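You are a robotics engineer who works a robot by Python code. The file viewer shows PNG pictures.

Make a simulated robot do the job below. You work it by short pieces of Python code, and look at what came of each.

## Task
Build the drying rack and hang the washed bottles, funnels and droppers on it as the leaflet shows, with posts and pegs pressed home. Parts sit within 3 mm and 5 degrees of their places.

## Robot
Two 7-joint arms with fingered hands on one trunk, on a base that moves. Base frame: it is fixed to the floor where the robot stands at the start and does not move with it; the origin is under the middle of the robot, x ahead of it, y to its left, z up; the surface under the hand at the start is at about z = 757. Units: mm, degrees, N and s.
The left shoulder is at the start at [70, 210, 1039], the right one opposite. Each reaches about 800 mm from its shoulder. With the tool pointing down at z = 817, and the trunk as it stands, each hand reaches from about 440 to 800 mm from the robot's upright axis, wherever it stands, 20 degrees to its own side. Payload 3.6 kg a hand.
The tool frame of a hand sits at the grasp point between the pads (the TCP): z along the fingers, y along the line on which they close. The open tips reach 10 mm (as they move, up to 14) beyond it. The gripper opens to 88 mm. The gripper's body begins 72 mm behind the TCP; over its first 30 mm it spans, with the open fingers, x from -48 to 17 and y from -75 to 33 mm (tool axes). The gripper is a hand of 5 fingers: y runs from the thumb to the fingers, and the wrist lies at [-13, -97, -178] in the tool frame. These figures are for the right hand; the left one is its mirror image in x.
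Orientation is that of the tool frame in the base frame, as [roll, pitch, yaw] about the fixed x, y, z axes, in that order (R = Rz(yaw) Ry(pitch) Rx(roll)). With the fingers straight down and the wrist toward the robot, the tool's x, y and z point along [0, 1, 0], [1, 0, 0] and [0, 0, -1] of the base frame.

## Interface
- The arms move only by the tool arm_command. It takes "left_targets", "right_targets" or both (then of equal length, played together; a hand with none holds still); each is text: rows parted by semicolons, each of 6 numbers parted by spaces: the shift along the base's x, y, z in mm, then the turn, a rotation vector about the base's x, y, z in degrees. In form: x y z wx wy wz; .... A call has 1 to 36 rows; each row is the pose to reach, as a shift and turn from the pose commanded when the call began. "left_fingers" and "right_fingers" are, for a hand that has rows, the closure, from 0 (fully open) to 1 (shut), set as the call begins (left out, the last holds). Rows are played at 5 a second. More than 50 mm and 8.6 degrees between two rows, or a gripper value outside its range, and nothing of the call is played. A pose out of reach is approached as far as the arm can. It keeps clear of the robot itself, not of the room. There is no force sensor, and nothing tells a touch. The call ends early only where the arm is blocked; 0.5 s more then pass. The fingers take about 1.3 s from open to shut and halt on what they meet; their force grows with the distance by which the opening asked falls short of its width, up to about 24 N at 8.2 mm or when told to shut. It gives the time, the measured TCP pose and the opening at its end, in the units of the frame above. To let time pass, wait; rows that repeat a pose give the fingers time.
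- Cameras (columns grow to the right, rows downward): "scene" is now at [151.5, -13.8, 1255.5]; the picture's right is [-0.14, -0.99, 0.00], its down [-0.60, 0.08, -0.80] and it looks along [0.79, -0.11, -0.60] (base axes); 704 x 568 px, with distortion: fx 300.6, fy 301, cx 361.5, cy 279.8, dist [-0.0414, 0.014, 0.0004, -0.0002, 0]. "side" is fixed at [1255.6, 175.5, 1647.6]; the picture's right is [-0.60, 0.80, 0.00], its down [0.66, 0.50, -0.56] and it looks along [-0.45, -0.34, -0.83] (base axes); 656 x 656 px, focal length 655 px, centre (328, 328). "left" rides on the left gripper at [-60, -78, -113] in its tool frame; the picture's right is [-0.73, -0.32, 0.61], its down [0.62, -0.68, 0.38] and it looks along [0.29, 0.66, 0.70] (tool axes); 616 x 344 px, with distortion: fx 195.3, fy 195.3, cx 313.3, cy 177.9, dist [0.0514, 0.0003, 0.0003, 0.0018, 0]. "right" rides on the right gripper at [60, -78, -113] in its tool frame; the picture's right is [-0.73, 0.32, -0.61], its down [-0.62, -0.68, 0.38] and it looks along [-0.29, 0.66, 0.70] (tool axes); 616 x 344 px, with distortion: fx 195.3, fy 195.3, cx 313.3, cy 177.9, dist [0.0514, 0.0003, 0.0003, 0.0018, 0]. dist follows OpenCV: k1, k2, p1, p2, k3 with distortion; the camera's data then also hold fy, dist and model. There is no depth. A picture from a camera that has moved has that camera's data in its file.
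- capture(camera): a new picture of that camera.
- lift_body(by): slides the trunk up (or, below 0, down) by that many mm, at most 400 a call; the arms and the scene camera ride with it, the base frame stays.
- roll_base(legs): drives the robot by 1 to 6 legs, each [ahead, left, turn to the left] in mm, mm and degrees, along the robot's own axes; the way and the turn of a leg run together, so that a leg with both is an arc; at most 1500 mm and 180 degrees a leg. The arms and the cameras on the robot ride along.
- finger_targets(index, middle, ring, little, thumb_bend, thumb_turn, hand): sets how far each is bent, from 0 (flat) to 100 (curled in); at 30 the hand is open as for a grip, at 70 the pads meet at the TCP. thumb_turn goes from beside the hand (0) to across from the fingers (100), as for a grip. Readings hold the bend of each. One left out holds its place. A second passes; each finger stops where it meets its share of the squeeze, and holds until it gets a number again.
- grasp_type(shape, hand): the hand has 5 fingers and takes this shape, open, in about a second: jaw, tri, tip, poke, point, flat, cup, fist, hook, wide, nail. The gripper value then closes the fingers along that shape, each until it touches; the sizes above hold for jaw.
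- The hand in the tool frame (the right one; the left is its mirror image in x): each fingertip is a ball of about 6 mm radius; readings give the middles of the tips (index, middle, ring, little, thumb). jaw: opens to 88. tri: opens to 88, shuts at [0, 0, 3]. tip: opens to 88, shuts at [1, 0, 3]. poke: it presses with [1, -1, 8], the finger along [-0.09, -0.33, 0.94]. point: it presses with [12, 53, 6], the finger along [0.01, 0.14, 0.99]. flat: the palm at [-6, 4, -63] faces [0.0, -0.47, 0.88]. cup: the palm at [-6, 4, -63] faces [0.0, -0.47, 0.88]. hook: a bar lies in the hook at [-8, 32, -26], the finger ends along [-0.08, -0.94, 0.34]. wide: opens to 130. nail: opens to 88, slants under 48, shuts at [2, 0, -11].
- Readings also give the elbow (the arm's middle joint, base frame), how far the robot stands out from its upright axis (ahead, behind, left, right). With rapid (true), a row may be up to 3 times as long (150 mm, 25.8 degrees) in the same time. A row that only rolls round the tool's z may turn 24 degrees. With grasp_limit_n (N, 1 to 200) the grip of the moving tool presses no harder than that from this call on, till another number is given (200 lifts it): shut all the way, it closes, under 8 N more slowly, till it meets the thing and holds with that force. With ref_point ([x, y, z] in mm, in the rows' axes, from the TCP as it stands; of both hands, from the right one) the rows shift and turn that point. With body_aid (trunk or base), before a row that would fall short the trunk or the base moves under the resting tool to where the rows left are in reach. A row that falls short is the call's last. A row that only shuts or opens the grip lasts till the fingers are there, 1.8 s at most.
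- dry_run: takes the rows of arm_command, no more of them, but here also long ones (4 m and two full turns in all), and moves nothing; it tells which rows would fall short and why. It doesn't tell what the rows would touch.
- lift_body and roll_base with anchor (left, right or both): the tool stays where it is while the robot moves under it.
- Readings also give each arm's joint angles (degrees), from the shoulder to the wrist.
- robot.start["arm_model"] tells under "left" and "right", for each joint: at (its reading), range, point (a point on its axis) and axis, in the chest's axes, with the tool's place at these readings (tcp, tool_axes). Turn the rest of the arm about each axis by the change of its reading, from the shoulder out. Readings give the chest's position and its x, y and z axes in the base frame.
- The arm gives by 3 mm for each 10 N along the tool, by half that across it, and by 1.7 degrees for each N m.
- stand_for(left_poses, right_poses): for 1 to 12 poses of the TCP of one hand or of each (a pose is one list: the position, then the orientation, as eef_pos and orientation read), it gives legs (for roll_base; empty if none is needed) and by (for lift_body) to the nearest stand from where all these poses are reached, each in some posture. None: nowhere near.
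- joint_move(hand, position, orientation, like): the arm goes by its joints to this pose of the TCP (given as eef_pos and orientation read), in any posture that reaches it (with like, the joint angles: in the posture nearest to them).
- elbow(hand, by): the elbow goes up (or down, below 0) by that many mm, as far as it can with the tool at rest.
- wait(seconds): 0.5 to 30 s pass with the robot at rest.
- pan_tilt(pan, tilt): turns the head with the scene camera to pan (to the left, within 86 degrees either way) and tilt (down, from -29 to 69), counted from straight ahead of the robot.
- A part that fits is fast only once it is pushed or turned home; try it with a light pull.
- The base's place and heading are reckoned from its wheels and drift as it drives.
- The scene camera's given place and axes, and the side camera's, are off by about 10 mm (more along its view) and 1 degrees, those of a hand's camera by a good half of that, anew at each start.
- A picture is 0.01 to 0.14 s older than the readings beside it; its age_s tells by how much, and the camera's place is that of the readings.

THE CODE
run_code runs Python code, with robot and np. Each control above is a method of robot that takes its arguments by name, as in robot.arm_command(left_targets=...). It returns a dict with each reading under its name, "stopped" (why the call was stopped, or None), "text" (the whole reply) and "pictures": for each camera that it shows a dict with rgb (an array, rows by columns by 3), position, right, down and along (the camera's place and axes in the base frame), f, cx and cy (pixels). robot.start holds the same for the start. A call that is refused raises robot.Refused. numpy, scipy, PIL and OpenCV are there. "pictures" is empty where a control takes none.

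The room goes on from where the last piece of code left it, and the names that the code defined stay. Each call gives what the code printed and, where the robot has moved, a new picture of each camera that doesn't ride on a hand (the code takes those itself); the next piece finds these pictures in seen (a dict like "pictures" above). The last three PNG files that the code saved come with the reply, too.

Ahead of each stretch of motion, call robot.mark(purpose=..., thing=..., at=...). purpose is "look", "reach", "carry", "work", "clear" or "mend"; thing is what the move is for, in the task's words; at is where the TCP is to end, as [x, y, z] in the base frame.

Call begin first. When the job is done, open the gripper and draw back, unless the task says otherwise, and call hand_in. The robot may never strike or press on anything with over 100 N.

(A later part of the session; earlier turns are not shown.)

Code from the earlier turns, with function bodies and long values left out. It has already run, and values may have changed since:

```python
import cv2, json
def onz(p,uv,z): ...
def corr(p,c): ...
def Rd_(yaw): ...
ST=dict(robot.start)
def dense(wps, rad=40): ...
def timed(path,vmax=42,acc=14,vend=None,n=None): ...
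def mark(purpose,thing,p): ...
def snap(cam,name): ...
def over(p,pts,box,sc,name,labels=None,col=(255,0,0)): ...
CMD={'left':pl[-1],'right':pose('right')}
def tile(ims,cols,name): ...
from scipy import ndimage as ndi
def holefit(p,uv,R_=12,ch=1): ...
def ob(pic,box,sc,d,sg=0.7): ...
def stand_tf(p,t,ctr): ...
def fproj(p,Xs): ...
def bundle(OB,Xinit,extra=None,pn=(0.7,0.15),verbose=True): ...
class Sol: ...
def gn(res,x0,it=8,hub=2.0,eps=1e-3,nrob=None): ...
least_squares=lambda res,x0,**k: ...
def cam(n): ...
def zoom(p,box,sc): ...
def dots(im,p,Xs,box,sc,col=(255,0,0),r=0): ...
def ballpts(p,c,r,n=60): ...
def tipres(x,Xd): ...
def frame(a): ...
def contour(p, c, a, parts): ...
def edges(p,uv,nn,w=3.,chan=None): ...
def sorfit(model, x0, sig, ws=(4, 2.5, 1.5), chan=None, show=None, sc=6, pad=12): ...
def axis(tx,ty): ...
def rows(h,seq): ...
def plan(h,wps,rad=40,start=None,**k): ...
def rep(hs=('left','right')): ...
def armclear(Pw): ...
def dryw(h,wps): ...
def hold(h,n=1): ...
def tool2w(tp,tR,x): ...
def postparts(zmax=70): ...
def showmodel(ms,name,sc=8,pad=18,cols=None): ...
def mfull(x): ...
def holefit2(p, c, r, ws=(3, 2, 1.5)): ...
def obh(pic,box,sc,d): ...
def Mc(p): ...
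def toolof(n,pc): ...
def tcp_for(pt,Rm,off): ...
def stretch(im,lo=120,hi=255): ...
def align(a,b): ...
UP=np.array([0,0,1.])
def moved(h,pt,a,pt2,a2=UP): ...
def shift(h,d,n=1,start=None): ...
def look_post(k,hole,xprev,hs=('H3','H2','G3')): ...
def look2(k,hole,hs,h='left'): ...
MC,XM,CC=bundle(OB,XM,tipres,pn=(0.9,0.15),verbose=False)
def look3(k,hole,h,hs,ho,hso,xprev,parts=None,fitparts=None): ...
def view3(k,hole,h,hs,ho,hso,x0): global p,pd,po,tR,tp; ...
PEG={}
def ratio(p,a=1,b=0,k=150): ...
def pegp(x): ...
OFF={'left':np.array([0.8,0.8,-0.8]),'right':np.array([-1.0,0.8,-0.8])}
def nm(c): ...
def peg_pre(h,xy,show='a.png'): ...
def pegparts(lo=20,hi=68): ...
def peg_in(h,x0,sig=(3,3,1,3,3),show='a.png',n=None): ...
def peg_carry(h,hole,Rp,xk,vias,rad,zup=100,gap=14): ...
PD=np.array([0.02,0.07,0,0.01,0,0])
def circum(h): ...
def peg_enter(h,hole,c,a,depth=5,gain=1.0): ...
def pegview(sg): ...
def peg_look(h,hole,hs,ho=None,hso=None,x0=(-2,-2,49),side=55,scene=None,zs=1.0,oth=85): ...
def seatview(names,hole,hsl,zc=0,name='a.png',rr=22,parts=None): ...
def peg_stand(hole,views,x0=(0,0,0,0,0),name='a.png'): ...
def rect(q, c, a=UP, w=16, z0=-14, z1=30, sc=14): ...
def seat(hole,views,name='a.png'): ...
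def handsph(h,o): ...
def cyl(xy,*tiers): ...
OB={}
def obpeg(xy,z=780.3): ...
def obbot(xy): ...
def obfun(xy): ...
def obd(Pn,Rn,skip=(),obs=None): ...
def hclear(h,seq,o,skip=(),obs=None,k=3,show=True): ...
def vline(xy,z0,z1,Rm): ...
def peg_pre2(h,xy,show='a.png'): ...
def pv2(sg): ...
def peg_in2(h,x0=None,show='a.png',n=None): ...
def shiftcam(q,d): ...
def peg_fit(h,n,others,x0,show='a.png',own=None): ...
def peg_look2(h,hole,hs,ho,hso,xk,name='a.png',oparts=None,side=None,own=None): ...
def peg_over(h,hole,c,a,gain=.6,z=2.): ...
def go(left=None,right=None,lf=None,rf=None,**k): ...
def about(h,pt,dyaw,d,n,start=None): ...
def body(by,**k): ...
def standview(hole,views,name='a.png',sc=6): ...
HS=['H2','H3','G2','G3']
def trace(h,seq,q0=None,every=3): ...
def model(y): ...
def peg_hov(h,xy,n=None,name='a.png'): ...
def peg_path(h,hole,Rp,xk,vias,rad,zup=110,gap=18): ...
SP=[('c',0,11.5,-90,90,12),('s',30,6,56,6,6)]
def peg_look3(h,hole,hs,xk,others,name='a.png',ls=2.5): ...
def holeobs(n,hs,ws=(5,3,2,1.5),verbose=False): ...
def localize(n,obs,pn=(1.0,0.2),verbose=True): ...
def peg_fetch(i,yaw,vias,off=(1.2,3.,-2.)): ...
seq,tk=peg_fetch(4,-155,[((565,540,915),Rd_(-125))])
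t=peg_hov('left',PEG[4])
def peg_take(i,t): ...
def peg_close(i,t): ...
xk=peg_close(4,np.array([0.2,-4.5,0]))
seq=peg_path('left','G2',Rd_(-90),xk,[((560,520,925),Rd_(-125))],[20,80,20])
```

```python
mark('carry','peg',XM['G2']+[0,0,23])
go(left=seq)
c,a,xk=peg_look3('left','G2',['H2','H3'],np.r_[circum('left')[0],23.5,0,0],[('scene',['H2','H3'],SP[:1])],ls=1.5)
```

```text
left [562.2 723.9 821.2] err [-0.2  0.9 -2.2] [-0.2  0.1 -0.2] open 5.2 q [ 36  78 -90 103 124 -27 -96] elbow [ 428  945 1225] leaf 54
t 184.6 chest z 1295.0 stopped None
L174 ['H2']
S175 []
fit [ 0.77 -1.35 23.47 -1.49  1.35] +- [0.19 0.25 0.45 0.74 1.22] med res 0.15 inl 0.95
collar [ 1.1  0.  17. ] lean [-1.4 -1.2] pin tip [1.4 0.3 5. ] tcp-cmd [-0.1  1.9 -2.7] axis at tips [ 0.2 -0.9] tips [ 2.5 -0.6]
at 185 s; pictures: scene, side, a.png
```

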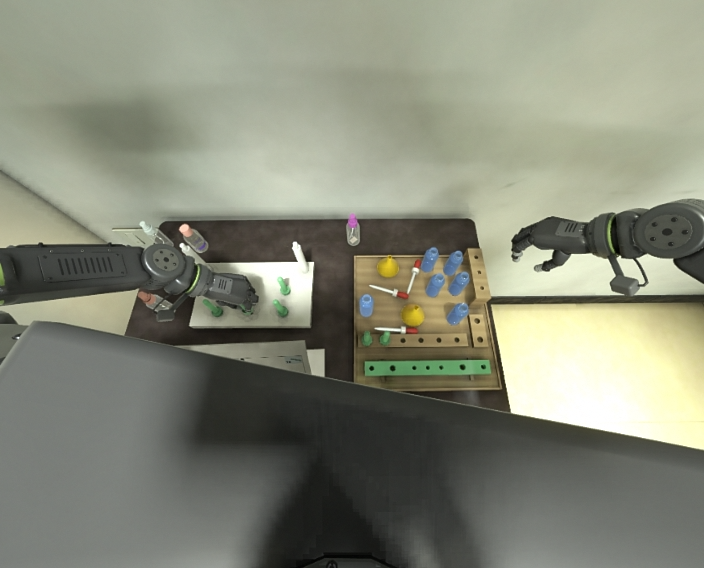

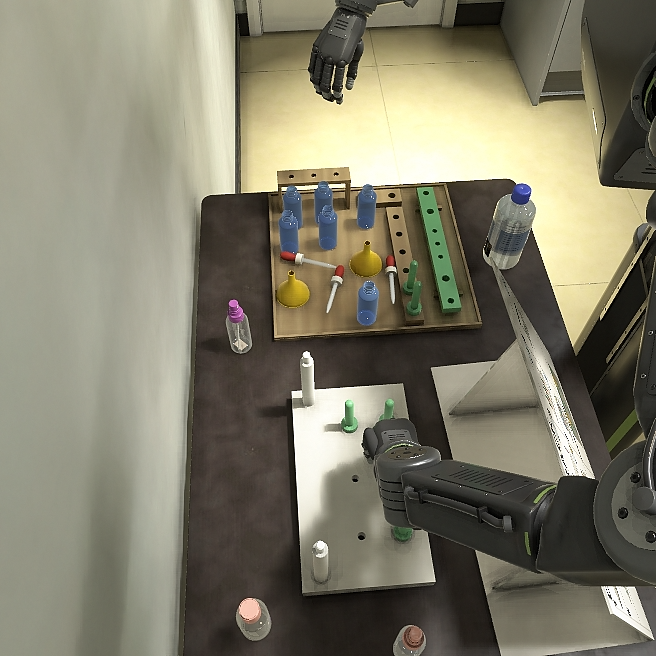

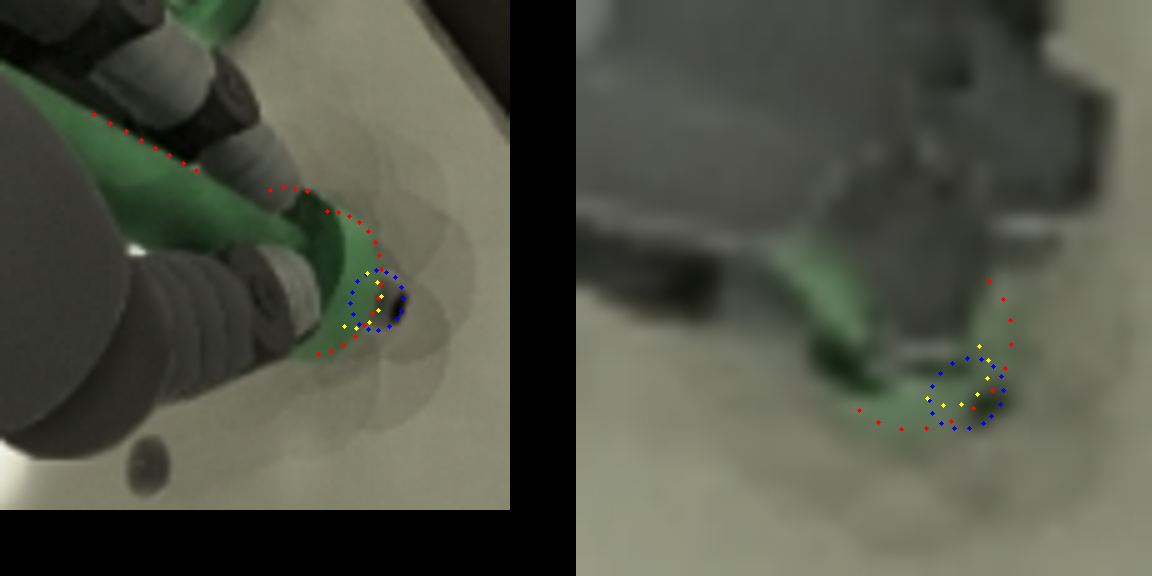

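```python
def peg_in3(h,hole,c,a,gain=.5,depth=5.5):
    a2=a*(1-gain)+UP*gain;t=moved(h,c-12*a,a,XM[hole]+[0,0,2.5],a2);mark('work','peg',XM[hole]+[0,0,21])
    s=timed(dense([CMD[h],t]),n=2);s+=shift(h,[0,0,-2.5-depth],4,s[-1]);go(**{h:s})
peg_in3('left','G2',c,a)
c,a,xk=peg_look3('left','G2',['H2','H3'],xk,[('scene',['H2','H3'],SP[:1])],ls=1.5)
```

```text
left [562.3 722.2 812.1] err [ 0.8 -1.  -0.9] [-0.1  0.   0.2] open 5.3 q [ 35  77 -89 100 126 -27 -98] elbow [ 434  938 1214] leaf 50
t 186.1 chest z 1295.0 stopped None
L176 []
S177 []
fit [ 1.29 -3.27 23.51 -0.25  0.87] +- [0.2  0.27 0.49 0.76 1.17] med res 0.25 inl 0.80
collar [ 1.3 -1.   8.2] lean [ 0.5 -0.2] pin tip [ 1.2 -1.  -3.8] tcp-cmd [ 0.8 -1.  -0.9] axis at tips [ 1.2 -3. ] tips [ 2.5 -0.6]
at 186 s; pictures: scene, side, a.png
```

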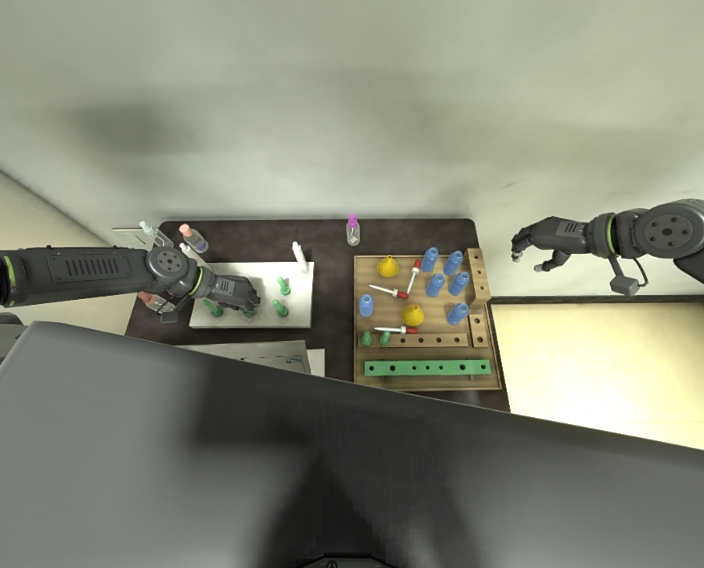

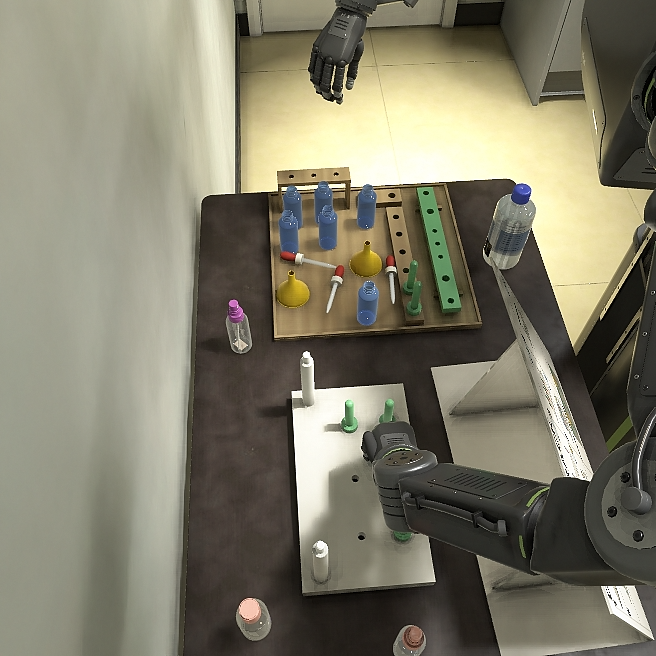

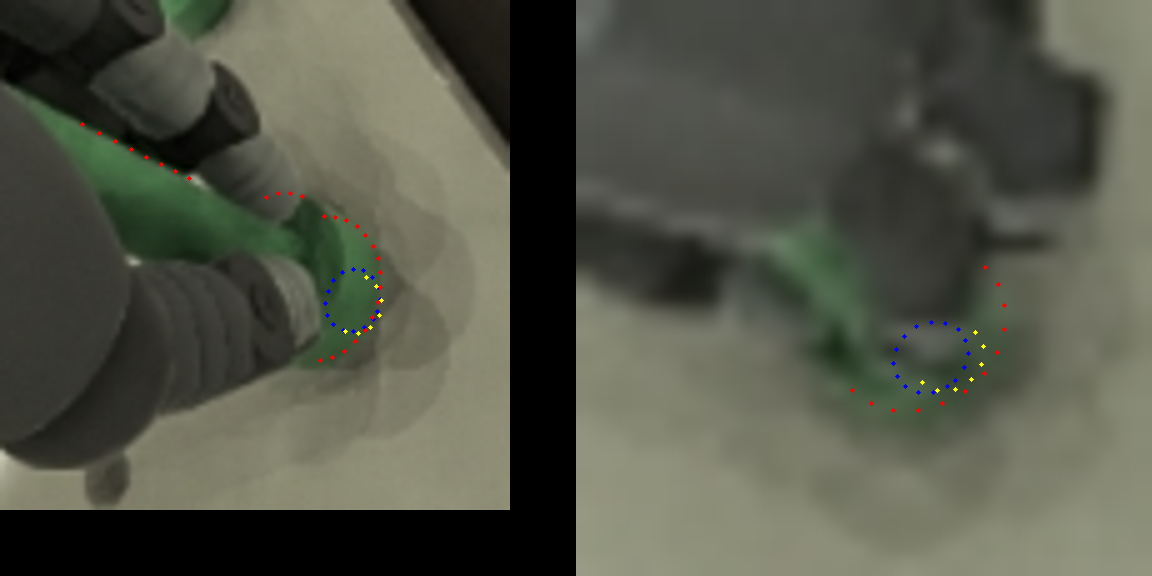

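```python
go(left=shift('left',[-0.6,0.8,-7],3))
c,a,xk=peg_look3('left','G2',['H2','H3'],xk,[('scene',['H2','H3'],SP[:1])],ls=1.5,name='b.png')
if c[2]-780.3<4:
    p0=CMD['left'][0];go(left=shift('left',[0,0,789-p0[2]],5));print(ST['left_fingertips'])
    seat('G2',[('left',['H3']),('scene',['H2','H3'])])
```

```text
left [561.8 723.8 806.4] err [ 1.  -0.2  0.4] [-0.1  0.   0.2] open 5.6 q [  34   76  -89   99  127  -27 -100] elbow [ 432  938 1210] leaf 49
t 186.9 chest z 1296.0 stopped None
L178 []
S179 []
fit [ 1.41 -1.9  22.16 -0.32  0.9 ] +- [0.23 0.32 0.59 0.77 1.18] med res 0.12 inl 0.88
collar [ 1.  -0.8  3.9] lean [ 0.4 -0.2] pin tip [ 0.9 -0.7 -8.1] tcp-cmd [ 1.  -0.2  0.4] axis at tips [ 1.3 -1.6] tips [ 2.2 -0.7]
left [561.7 722.8 797.5] err [ 0.8 -1.1  8.5] [-0.2 -0.2  0.3] open 6.2 q [  36   75  -92   97  130  -27 -103] elbow [ 438  934 1204] leaf 45
t 188.2 chest z 1295.0 stopped None
[[-5.5, 5.8, 2.8], [10.6, 5.8, 3.1], [22.9, -0.1, 0.6], [35.6, 2.1, -10.2], [-0.7, -10.4, 2.2]]
L180 []
elev 54.1 az 128 d 153
S181 []
elev 62.7 az -130 d 779
at 188 s; pictures: scene, side, b.png, a.png
```

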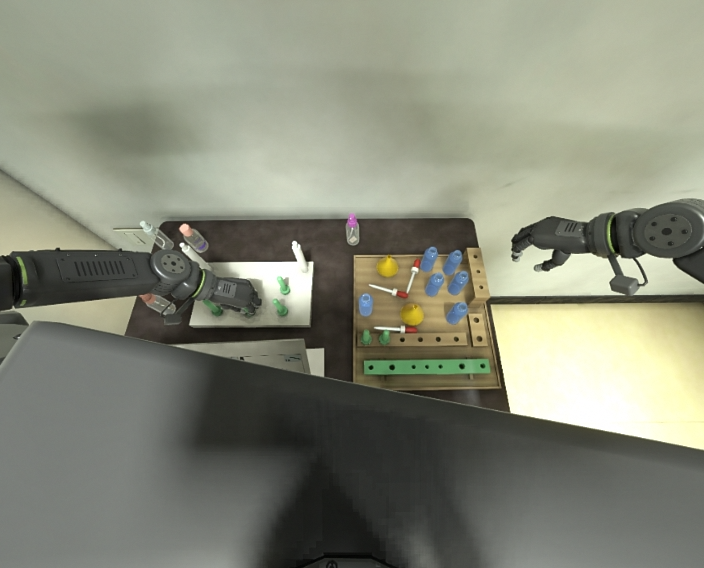

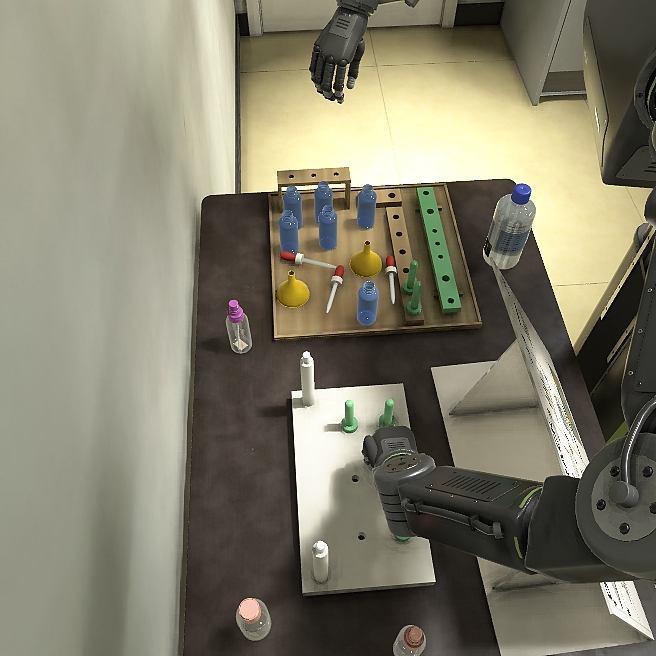

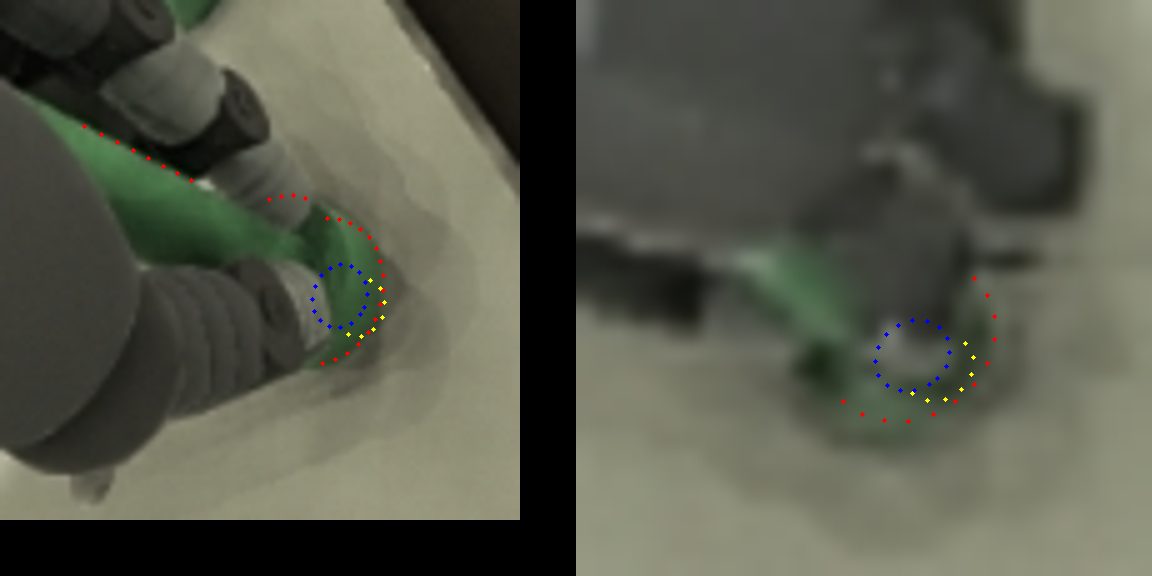

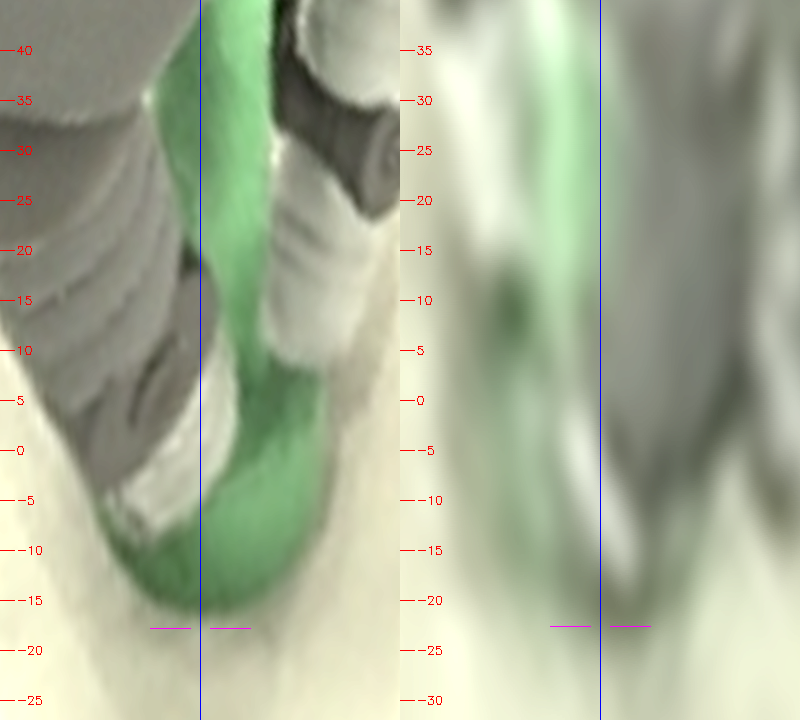

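```python
go(left=shift('left',[0,0.8,24],5));print(ST['left_fingertips'])
seat('G2',[('left',['H2','H3']),('scene',['H2','H3'])])
OB['G2']=obpeg(XM['G2'])
seq,tk=peg_fetch(5,-155,[((565,560,915),Rd_(-125))],off=(0.9,1.5,-2.))
```

```text
left [559.8 725.8 809.4] err [-1.   1.  -3.6] [-0.1  0.   0.3] open 4.4 q [  36   77  -92  100  128  -27 -100] elbow [ 436  939 1217] leaf 52
t 189.8 chest z 1296.0 stopped None
[[-5.1, 4.4, 3.3], [10.0, 7.7, 4.5], [22.9, -0.1, 0.6], [35.9, 1.1, -8.9], [-0.6, -10.3, 2.5]]
L182 []
elev 55.9 az 126 d 163
S183 []
elev 63.0 az -130 d 776
left n 18 fails [] clear arm/hand/water/wall [ 56.  54. 105. 175.] q [ 49.  20. -98.  88.  90. -60. -83.] elbow [ 559.  699. 1099.]
left clear k5:7 G2:8 d1:15 k6:17 rail:21
DRY: every row is in reach
at 190 s; pictures: scene, side, a.png
```

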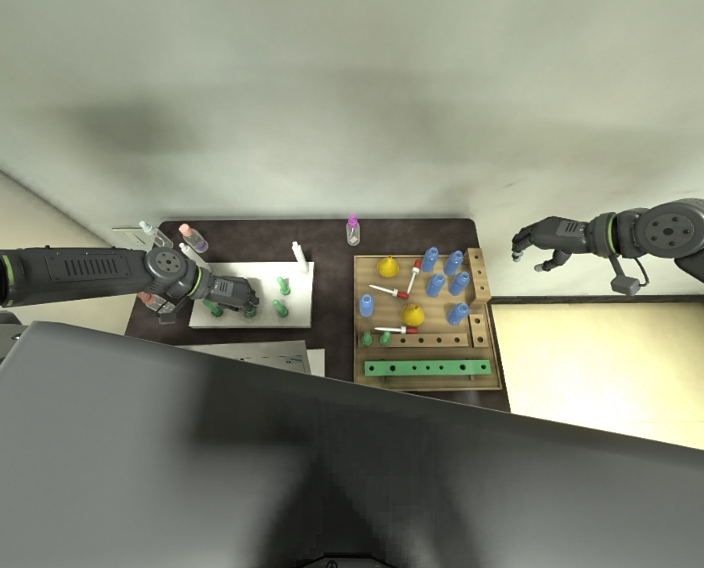

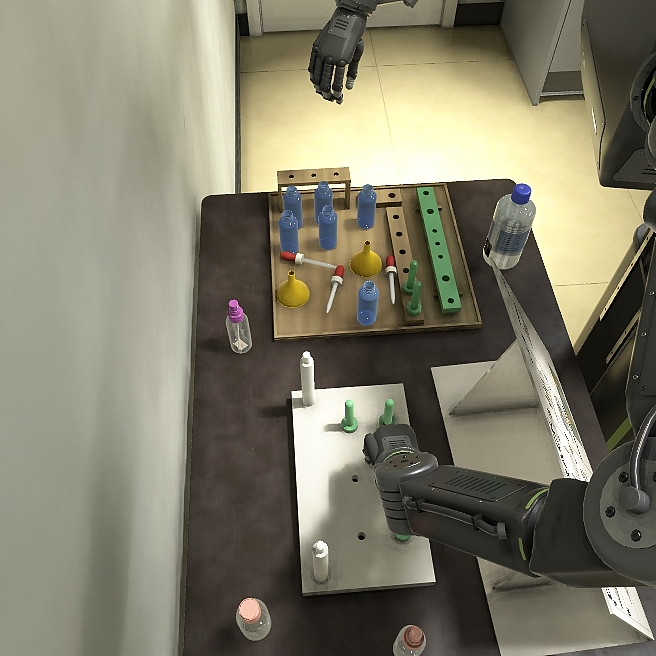

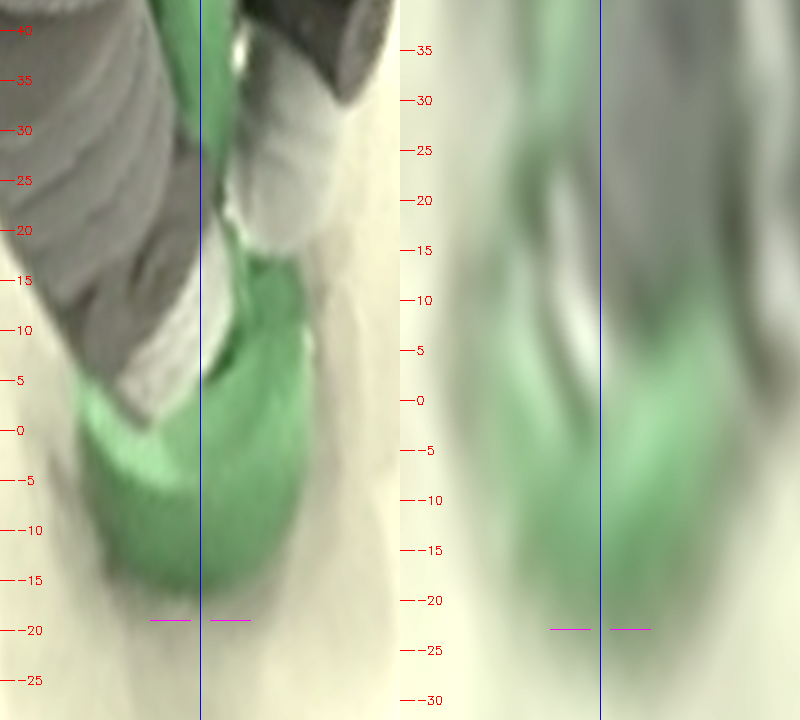

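```python
mark('clear','peg',CMD['left'][0]+[0,0,90])
go(left=hold('left',1),lf=0.66)
mark('reach','peg',tk)
go(left=seq)
t=peg_hov('left',PEG[5])
for hole in('H3','H2'):
    for yaw in(-110,-100,-90,-75,-60,-50): print(hole,yaw,hclear('left',vline(XM[hole],795,900,Rd_(yaw)),30,obs={**OB,**({'H3':obpeg(XM['H3'])} if hole=='H2' else {})},show=False))
```

```text
left [560.4 727.4 810.4] err [-0.4  2.6 -2.6] [-0.1  0.   0.3] open 30.6 q [  37   77  -92  100  128  -27 -100] elbow [ 433  940 1218] leaf 52
t 191.2 chest z 1296.0 stopped None
left [491.3 404.1 870.1] err [-2.8  1.6 -2.9] [ 0.1 -0.2 -0.1] open 30.7 q [ 55  24 -95 101  90 -64 -74] elbow [ 573  715 1125] leaf 99
t 195.3 chest z 1296.0 stopped None
fit [495.6  402.78 778.64] +- [0.16 0.31 0.46] med res 0.28 inl 0.89
peg in tool [ 3.  -3.3  0. ] map offset [ 0.1 -0.9] z 778.6441203104081
H3 -110 P2:-11 G3:26 pink1:27
H3 -100 P2:-2 G3:30 pink1:31
H3 -90 P2:3 G3:34 pink1:40
H3 -75 P2:11 G3:32 pink1:52
H3 -60 P2:15 G3:23 pink1:50
H3 -50 P2:16 G3:18 pink1:53
H2 -110 P2:19 G2:26 H3:26
H2 -100 P2:19 H3:25 G3:29
H2 -90 P2:25 H3:25 G3:29
H2 -75 H3:28 H1:31 G2:32
H2 -60 G2:23 H1:33 H3:34
H2 -50 G2:17 H1:37 H3:37
at 195 s; pictures: scene, side, a.png
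```

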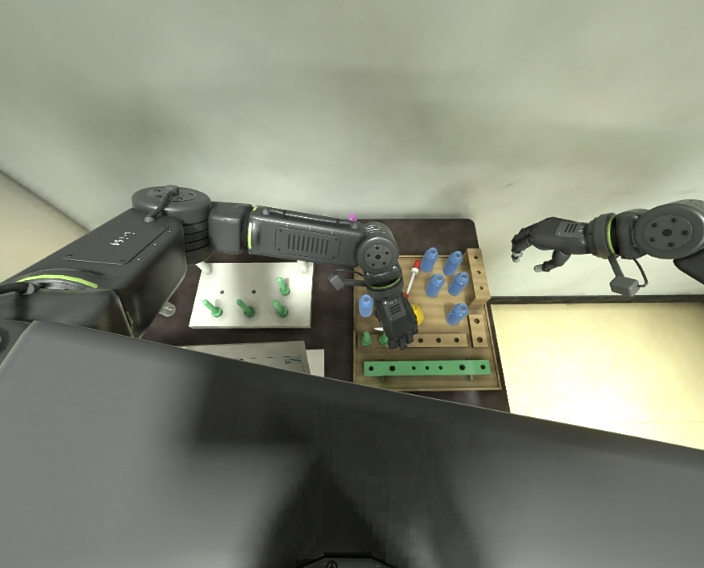

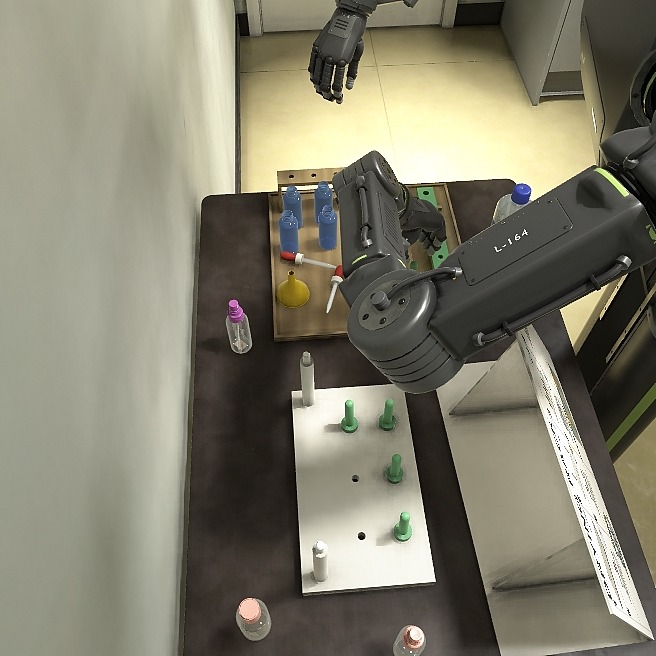

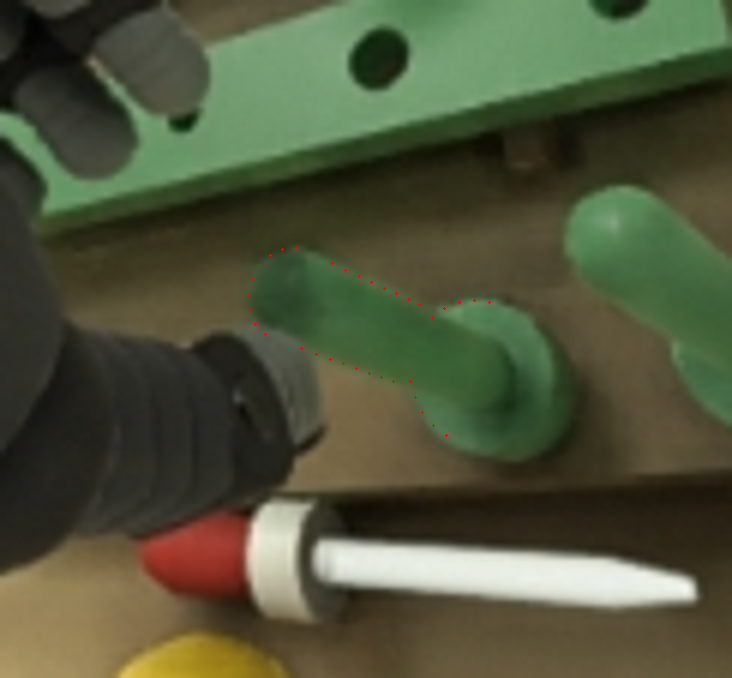

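```python
q=localize('L137',holeobs('L137',HS))
ux=XM['H2']-XM['G2'];ux[2]=0;uy=(XM['H3']+XM['G3']-XM['H1']-XM['G1']);uy[2]=0;uy/=np.linalg.norm(uy);ux=np.cross(uy,UP);BO=(XM['H2']+XM['G2'])/2;BO[2]=780.3
def B(x,y,z=0): return BO+np.multiply.outer(x,ux)+np.multiply.outer(y,uy)+np.multiply.outer(z,UP)
def toB(P): d=np.asarray(P)-BO;return np.stack([d@ux,d@uy,d[...,2]],-1)
def linefit(q,a,b,w=(14,6,3),n=14):
    Pn=np.linspace(a,b,n);dirn=np.cross((b-a)/np.linalg.norm(b-a),UP)
    for w_ in w:
        uv=fproj(q,Pn);t=fproj(q,Pn+(b-a)*1e-3)-uv;t/=np.linalg.norm(t,axis=1,keepdims=True);e,ok=edges(q,uv,np.c_[-t[:,1],t[:,0]],w_);X=onz(q,e,780.3);d=(X-Pn)@dirn;Pn=Pn+np.median(d[ok>.5])*dirn
    return toB(X)[ok>.5]
for n in['L137','L114','L75']:
    q=localize(n,holeobs(n,HS),verbose=False)
    for nme,a_,b_,k in(('front',B(-55,-130),B(-55,130),0),('rear',B(105,-80),B(105,60),0),('lo',B(-45,-150),B(10,-150),1),('hi',B(-45,150),B(60,150),1)):
        X=linefit(q,a_,b_);print(n,nme,X[:,k].round(1))
over(q,np.array([B(x,y) for x in(-55,105) for y in(-150,150)]),(0,0,616,344),2,'a.png');print(toB(XM['P1']),toB(XM['P2']))
```

```text
L137 loc [ 0.17 -0.17 -0.05 -0.05 -0.03  0.03] res [0.09 0.04 0.11 0.05]
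L137 front [-60.2 -60.3 -60.4 -60.4 -60.4 -60.4 -60.4 -60.3 -60.4 -60.7 -60.6 -60.6 -60.6 -60.6]
L137 rear [110.1 110.3 109.8 110.2 109.9 109.9 110.1 109.7 110.1 109.9 110.  109.9 109.9 110. ]
L137 lo [-144.9 -145.  -150.6 -151.1 -149.8 -144.9 -145.3 -145.  -145.2 -145.3 -145.1 -145.1 -140.5 -140.7]
L137 hi [145.1 145.2 145.3 145.1 145.1 145.4 145.4 145.1 145.2 145.5 145.1 145.3 145.2 145.3]
L114 front [-60.3 -60.3 -60.3 -60.3 -60.5 -60.5 -60.6 -60.6 -60.6 -60.6 -60.6 -60.7 -60.7 -60.6]
L114 rear [110.  109.9 109.8 109.9 109.7 110.  109.9 109.9 109.8 109.7 109.9 109.7 109.8 109.6]
L114 lo [-144.9 -145.  -152.5 -155.  -154.6 -144.9 -144.7 -145.  -145.3 -145.1 -144.9 -145.1 -144.9 -144.4]
L114 hi [145.4 145.2 145.1 145.4 145.4 145.3 145.4 145.4 145.4 145.5 145.4 145.6 145.2 145.4]
L75 front [-60.4 -60.3 -60.5 -60.4 -60.4 -60.6 -60.4 -60.5 -60.5 -60.5 -60.6 -60.6 -60.7 -60.6]
L75 rear [110.  109.7 109.8 110.  109.7 110.  109.8 109.8 109.9 109.7 109.9 109.6 109.8 109.5]
L75 lo [-117.3 -111.7 -111.5 -112.  -111.5 -111.5 -112.  -109.3 -115.6 -115.1 -115.9 -116.9 -113.5 -110.4]
L75 hi [145.3 145.1 145.3 145.3 145.4 145.1 145.3 145.4 145.1 145.5 145.4 145.5 145.7 145.1]
[  84.2 -124.9    0.1] [ 84.3 125.    0. ]
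at 195 s; pictures: a.png
```

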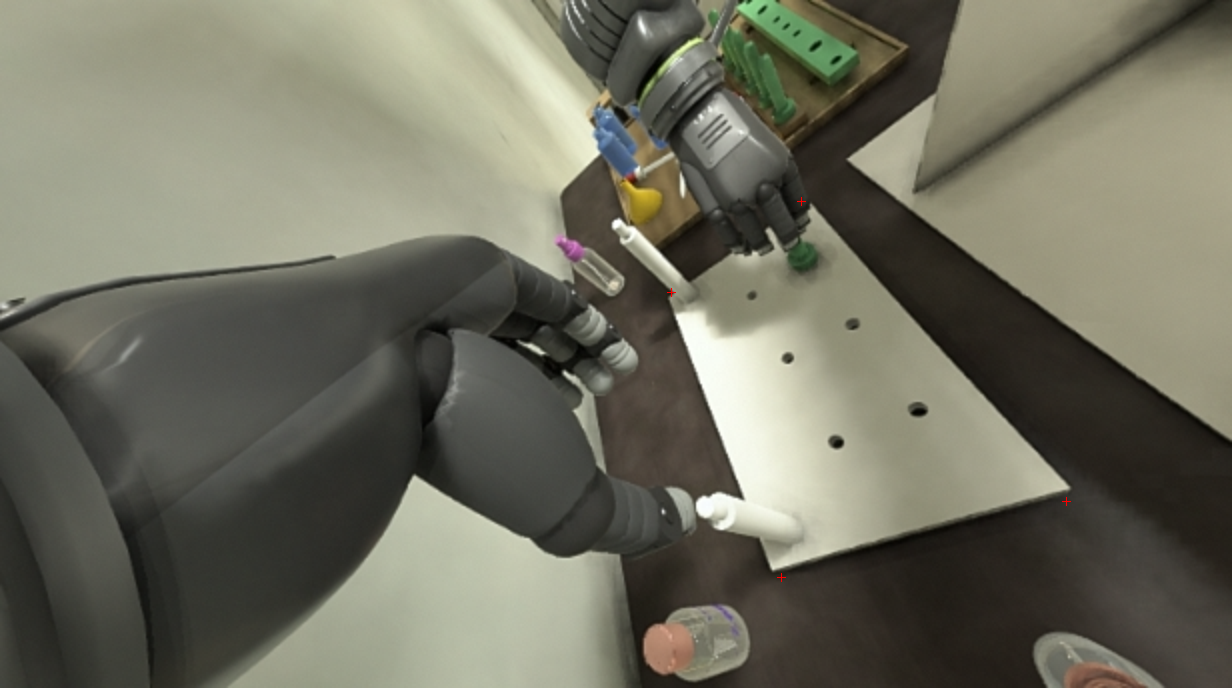

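```python
BE=[(B(-60.3,-140),B(-60.3,140),-ux),(B(109.9,-140),B(109.9,140),ux),(B(-55,-145),B(105,-145),-uy),(B(-55,145.2),B(105,145.2),uy)]
def locb(n,hs=(),pn=(1.5,0.2),verbose=True,p0=None,extra=None):
    p0=p0 or cam(n);obs=(holeobs(n,hs) if len(hs) else [])+(extra or []);g=p0['rgb'][:,:,1].astype(float);H_,W_=g.shape;x=np.zeros(6)
    Ps=[];Ds=[];Ns=[];Es=[]
    for k,(a,b,nr) in enumerate(BE):
        if (p0['position']-a)@nr>8: continue
        for P in np.linspace(a,b,int(np.linalg.norm(b-a)/7)):
            v=P-p0['position']
            if v@p0['along']>0.4*np.linalg.norm(v): Ps.append(P);Ds.append((b-a)/np.linalg.norm(b-a));Ns.append(nr);Es.append(k)
    Ps,Ds,Ns,Es=map(np.array,(Ps,Ds,Ns,Es))
    Xs=np.array([o[0] for o in obs]).reshape(-1,3);uo=np.array([o[1] for o in obs]).reshape(-1,2)
    for w in(5,2.5):
        q=corr(p0,x);uv=fproj(q,Ps);t=fproj(q,Ps+Ds*.3)-uv;t/=np.linalg.norm(t,axis=1,keepdims=True);nn=np.c_[-t[:,1],t[:,0]];nn*=np.sign(((fproj(q,Ps+Ns*.3)-uv)*nn).sum(1))[:,None]
        e,ok=edges(q,uv,nn,w);f=lambda u: ndi.map_coordinates(p0['rgb'].min(2).astype(float),[u[:,1],u[:,0]],order=1,mode='nearest')
        i_,o_=f(e-2.5*nn),f(e+2.5*nn);m=(ok>.9)&(i_>1.7*o_)&(i_>85)&(uv[:,0]>6)&(uv[:,0]<W_-6)&(uv[:,1]>6)&(uv[:,1]<H_-6)
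        def res(x):
            q=corr(p0,x);r=[((fproj(q,Ps[m])-e[m])*nn[m]).sum(1)/0.5] if m.any() else []
            if len(obs): r.append(((fproj(q,Xs)-uo)/0.25).ravel())
            return np.concatenate(r+[x/([pn[0]]*3+[pn[1]]*3)])
        so=gn(res,x,it=4,hub=1.,nrob=m.sum()+2*len(obs));x=so.x
    if verbose:
        with np.printoptions(precision=2): print(n,'loc',x,'edges',np.bincount(Es[m],minlength=4),'holes',[o[3] for o in obs],'res %.2f'%np.median(np.abs(so.fun[:-6])*.5))
    return corr(p0,x)
for n in['L156','L158','L174']:
    a_=locb(n);b_=localize(n,holeobs(n,HS));tp,tR=cam(n)['tool'];uv=fproj(b_,XM['G2' if n=='L174' else 'G3']);print(onz(a_,uv,780.3)-onz(b_,uv,780.3))
p0,R0_=CMD['left'];d=R0_@np.r_[(t[:2]-[1.7,-0.4])*0.6,0];tk=np.r_[(p0+d)[:2],805.]
go(left=plan('left',[(p0+d+[0,0,-15],R0_),(tk,R0_)],rad=8,vend=(14,15)))
t,n=peg_pre2('left',PEG[5]);assert np.abs(t[:2]).max()<7
xk=peg_close(5,t)
OFF['left']=np.array([-.8,1.4,-2.])
seq=peg_path('left','H3',Rd_(-68),xk,[((580,560,925),Rd_(-115))],[20,80,20])
```

```text
L156 loc [ 0.73  1.21  0.   -0.01 -0.13 -0.14] edges [ 0 13  8  8] holes [] res 0.09
L156 loc [ 1.07  0.85 -0.67  0.12 -0.14  0.04] res [0.09 0.05]
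[[ 0.5 -0.5  0. ]]
L158 loc [-0.08 -0.09 -0.3  -0.18 -0.05 -0.14] edges [ 0 13 10  8] holes [] res 0.06
L158 loc [ 0.26 -0.49 -0.68 -0.08 -0.02  0.04] res [0.08 0.14]
[[ 0.5 -0.2  0. ]]
L174 loc [ 0.28  0.68  0.04  0.07 -0.03 -0.03] edges [ 0 13  6  0] holes [] res 0.07
L174 loc [ 0.34  0.7  -0.27  0.1  -0.04  0.02] res [0.04]
[[ 0.1 -0.3  0. ]]
left [495.2 404.7 802. ] err [-0.8  2.1 -3. ] [ 0.1 -0.2 -0.1] open 30.7 q [ 49  21 -97  88  89 -60 -84] elbow [ 556  700 1099] leaf 71
t 196.8 chest z 1298.0 stopped None
fit [495.53 401.38 779.71] +- [0.23 0.38 0.64] med res 0.16 inl 0.94
peg in tool [ 3.1  1.1 -0. ] offset [ 0.  -2.3] collar bottom in tool 22.286327589211396
left [494.7 402.4 801.7] err [-0.4  1.6 -3.3] [ 0.1 -0.2 -0.1] open 4.8 q [ 49  20 -97  88  89 -60 -84] elbow [ 557  699 1100] leaf 70
t 198.8 chest z 1298.0 stopped None
[[-4.9, 8.6, 3.9], [10.6, 5.6, 3.2], [24.2, 2.1, 1.0], [36.1, 3.7, -9.9], [0.0, -11.0, 2.9]] (array([ 1.4, -0.2]), np.float64(10.865034818834157))
left n 26 fails [] clear arm/hand/water/wall [ 52.  79. 105. 169.] q [  33.   75.  -89.   82.  156.  -26. -114.] elbow [ 433.  936. 1209.]
left clear P2:15 k6:18 d1:22 G3:26
DRY: every row is in reach
peg clear [(28, 'd1'), (28, 'k6'), (34, 'H1')]
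at 200 s; pictures: scene, side, a.png
```

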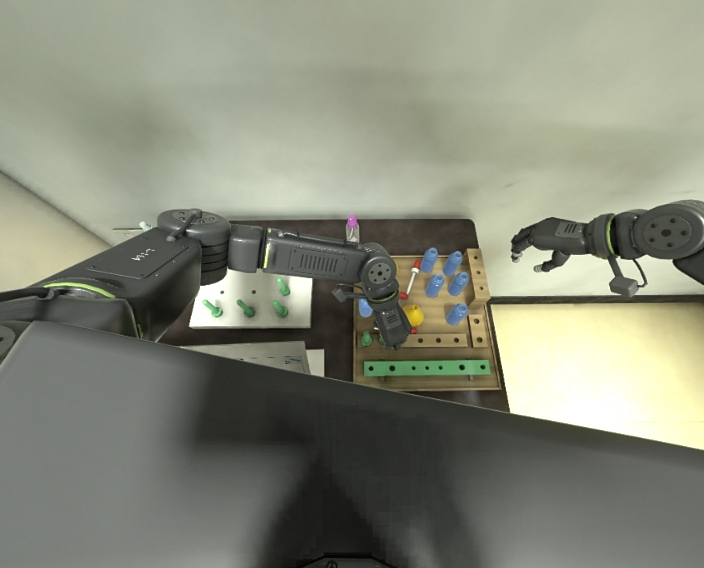

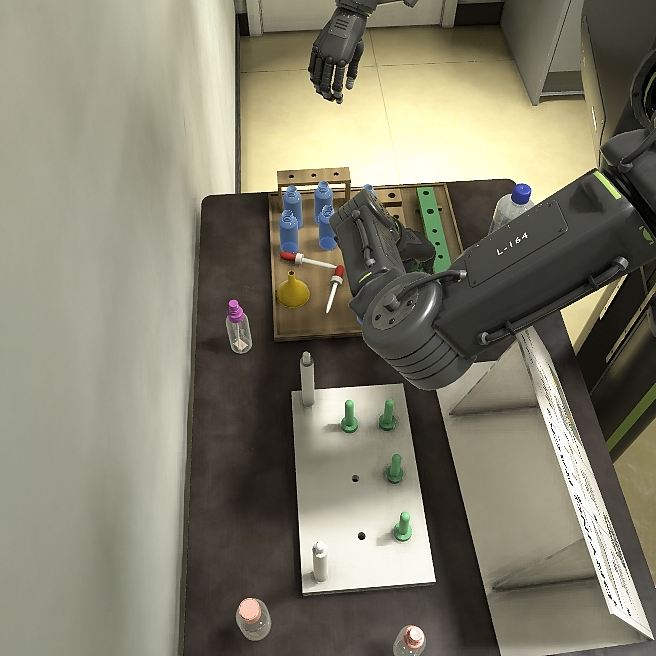

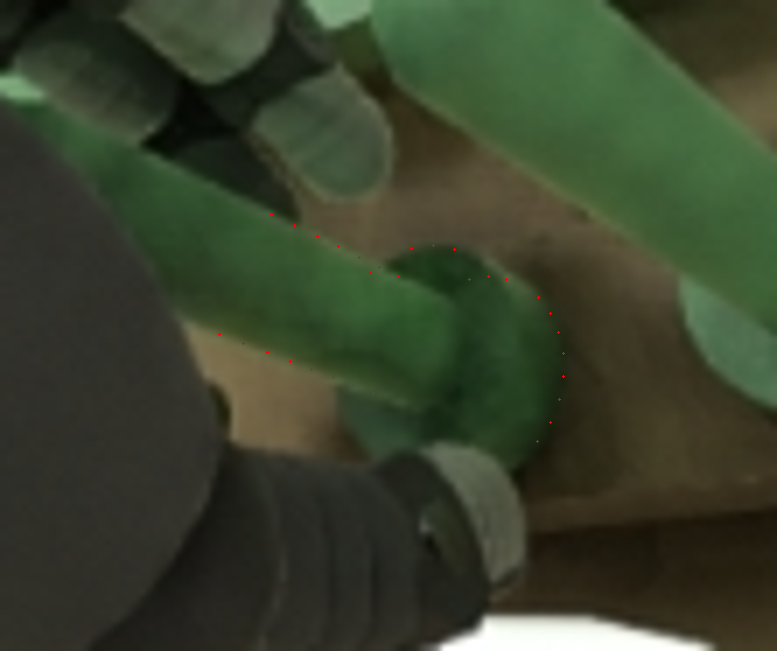

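```python
def peg_look4(h,hole,hs,xk,others,name='a.png',ls=1.5):
    n=nm(h);snap(h,n);p=locb(n,hs);tp,tR=toolof(n,p);sg=1 if h=='right' else -1
    vs=[(p,pv2(sg))];cc_,_=circum(h)
    for ho,hso,parts in others:
        no=nm(ho if ho!='side' else 'D');snap(ho,no);vs.append((locb(no,hso,p0=corr(cam(no),PD) if ho=='side' else None),parts))
    def model(x): return [(q,*tool2w(tp,tR,x),parts) for q,parts in vs]
    x,_=sorfit(model,xk[:5],[1.2,1.2,.7,ls,ls],ws=(4,2.5,1.5,1.5),chan=[-1.5,2,-0.5]);c,a=tool2w(tp,tR,x);a/=np.linalg.norm(a)
    print('collar',c-XM[hole],'lean',a[:2]*57.3,'pin tip',c-12*a-XM[hole],'tcp-cmd',tp-CMD[h][0],'axis at tips',x[:2]+(x[2]-3)*np.tan(np.radians(x[3:5])),'tips',cc_)
    ims=[]
    for q,parts in vs:
        dd=np.linalg.norm(c-q['position']);r_=int(42*q['f']/dd);sc=max(1,600//(2*r_))
        uv=fproj(q,c+[0,0,16])[0].round().astype(int);box=(uv[0]-r_,uv[1]-r_,uv[0]+r_,uv[1]+r_);im=zoom(q,box,sc).copy()
        for cc,aa,pp,col in((XM[hole],UP,[('c',0,5,0,345,16)],(0,0,255)),(c,a,parts,(255,0,0)),(c,a,[('c',-12,4.7,-90,90,7)],(255,255,0))):
            for u in contour(q,cc,aa,pp)[0]: cv2.circle(im,tuple(int(round(v)) for v in (u-box[:2]+.5)*sc-.5),2,col,-1)
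        ims.append(im)
    tile(ims,len(ims),name);return c,a,x
def seat(hole,views,name='a.png'):
    ims=[]
    for h,hs in views:
        n=nm(h if h!='side' else 'D');snap(h,n);q=locb(n,hs,p0=corr(cam(n),PD) if h=='side' else None)
        v=q['position']-XM[hole];D=np.linalg.norm(v[:2]);ze=-11.3*v[2]/(D-11.3);z1=int(ze)+62;sc=10
        im=rect(q,XM[hole],z0=int(ze)-10,z1=z1,sc=sc,w=20);y=int((z1-ze)*sc);cv2.line(im,(150,y),(190,y),(255,0,255),1);cv2.line(im,(210,y),(250,y),(255,0,255),1);ims.append(im)
    tile(ims,len(ims),name)
mark('carry','peg',XM['H3']+[0,0,23])
go(left=seq)
c,a,xk=peg_look4('left','H3',['H2'],np.r_[circum('left')[0],23.,0,0],[('scene',['H2'],SP[:1])])
```

```text
left [615.4 804.8 820.8] err [-0.4  0.3 -3. ] [-0.2  0.   0.2] open 4.8 q [  41   82  -95   91  152  -25 -108] elbow [ 426  948 1236] leaf 65
t 206.0 chest z 1295.0 stopped None
L186 loc [-0.06  1.44 -1.28 -0.11 -0.04 -0.07] edges [40 18 15 20] holes ['H2'] res 0.09
S187 loc [-0.07  0.21  0.07  0.04  0.02 -0.04] edges [ 0 31  0 14] holes ['H2'] res 0.09
fit [-0.59 -0.09 21.95  0.19 -0.64] +- [0.16 0.22 0.38 0.76 1.15] med res 0.10 inl 0.90
collar [-1.7 -0.5 18.9] lean [-0.   0.9] pin tip [-1.7 -0.7  6.9] tcp-cmd [-0.7  1.9 -2.6] axis at tips [-0.5 -0.3] tips [0.9 0.5]
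at 206 s; pictures: scene, side, a.png
```

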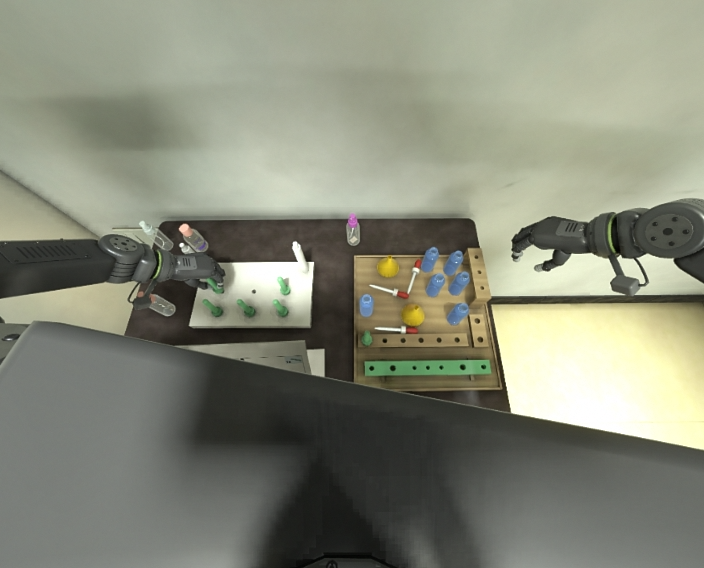

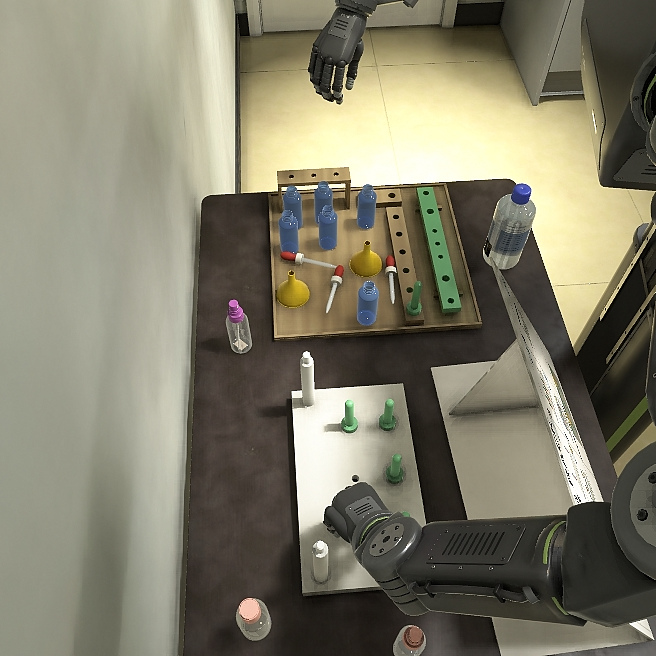

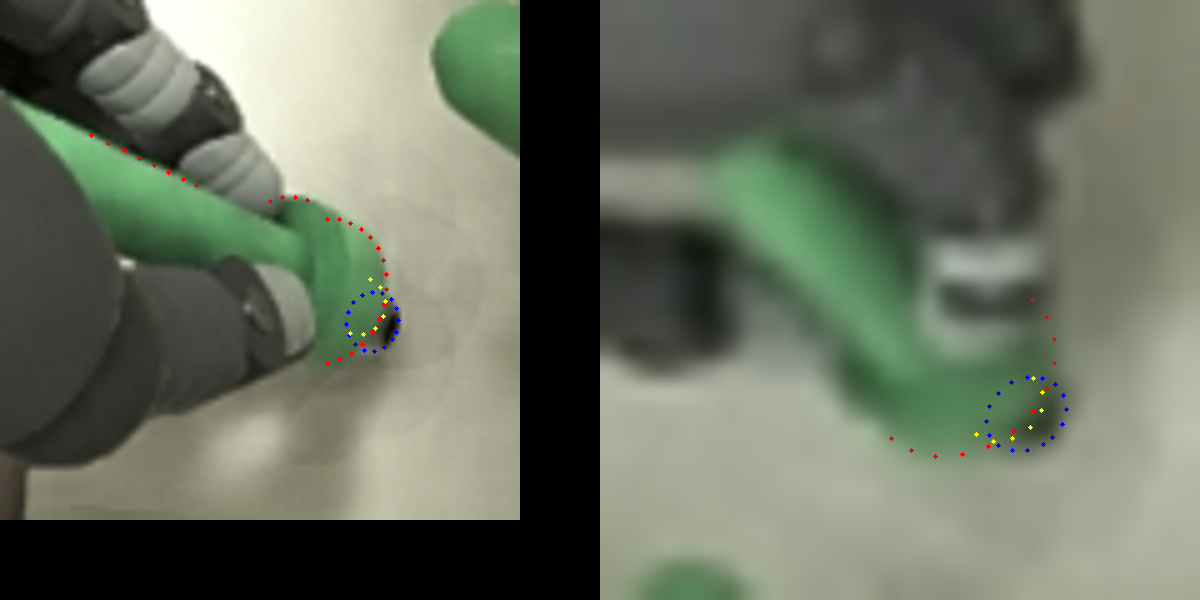

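```python
peg_in3('left','H3',c,a,gain=.3)
c,a,xk=peg_look4('left','H3',['H2'],xk,[('scene',['H2'],SP[:1])],name='b.png')
def peg_press(hole,c,a,hs):
    d=c-XM[hole];assert d[2]<8.6 and np.linalg.norm(d[:2])<1.5,'not in'
    s=shift('left',np.r_[-a[:2]*20,-2],1);s+=shift('left',[0,0,803-s[-1][0][2]],3,s[-1]);s+=shift('left',[0,0,-14],4,s[-1]);go(left=s);print(ST['left_fingertips'])
    seat(hole,[('left',hs),('scene',hs)])
peg_press('H3',c,a,['H2'])
```

```text
left [618.9 804.8 811.9] err [ 1.3 -0.3  0.5] [ 0.1 -0.1 -0.3] open 5.2 q [  40   79  -94   88  153  -25 -109] elbow [ 431  948 1228] leaf 63
t 207.5 chest z 1295.0 stopped None
L188 loc [ 0.01  0.17  0.   -0.08 -0.   -0.06] edges [40 18 15 20] holes ['H2'] res 0.08
S189 loc [-0.07  0.13  0.07  0.02  0.03  0.02] edges [ 0 31  0 14] holes ['H2'] res 0.09
fit [-1.69 -2.54 22.61 -0.03 -1.8 ] +- [0.16 0.23 0.4  0.77 1.16] med res 0.15 inl 0.88
collar [ 0.2 -0.1  8.9] lean [-0.8  1.3] pin tip [ 0.3 -0.4 -3.1] tcp-cmd [ 1.4 -0.3  0.4] axis at tips [-1.7 -3.2] tips [ 0.  -0.1]
Traceback (most recent call last):
  File "code148", line 7, in <module>
    peg_press('H3',c,a,['H2'])
    ~~~~~~~~~^^^^^^^^^^^^^^^^^
  File "code148", line 4, in peg_press
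    d=c-XM[hole];assert d[2]<8.6 and np.linalg.norm(d[:2])<1.5,'not in'
                        ^^^^^^^^^^^^^^^^^^^^^^^^^^^^^^^^^^^^^^
AssertionError: not in
at 208 s; pictures: scene, side, b.png
```

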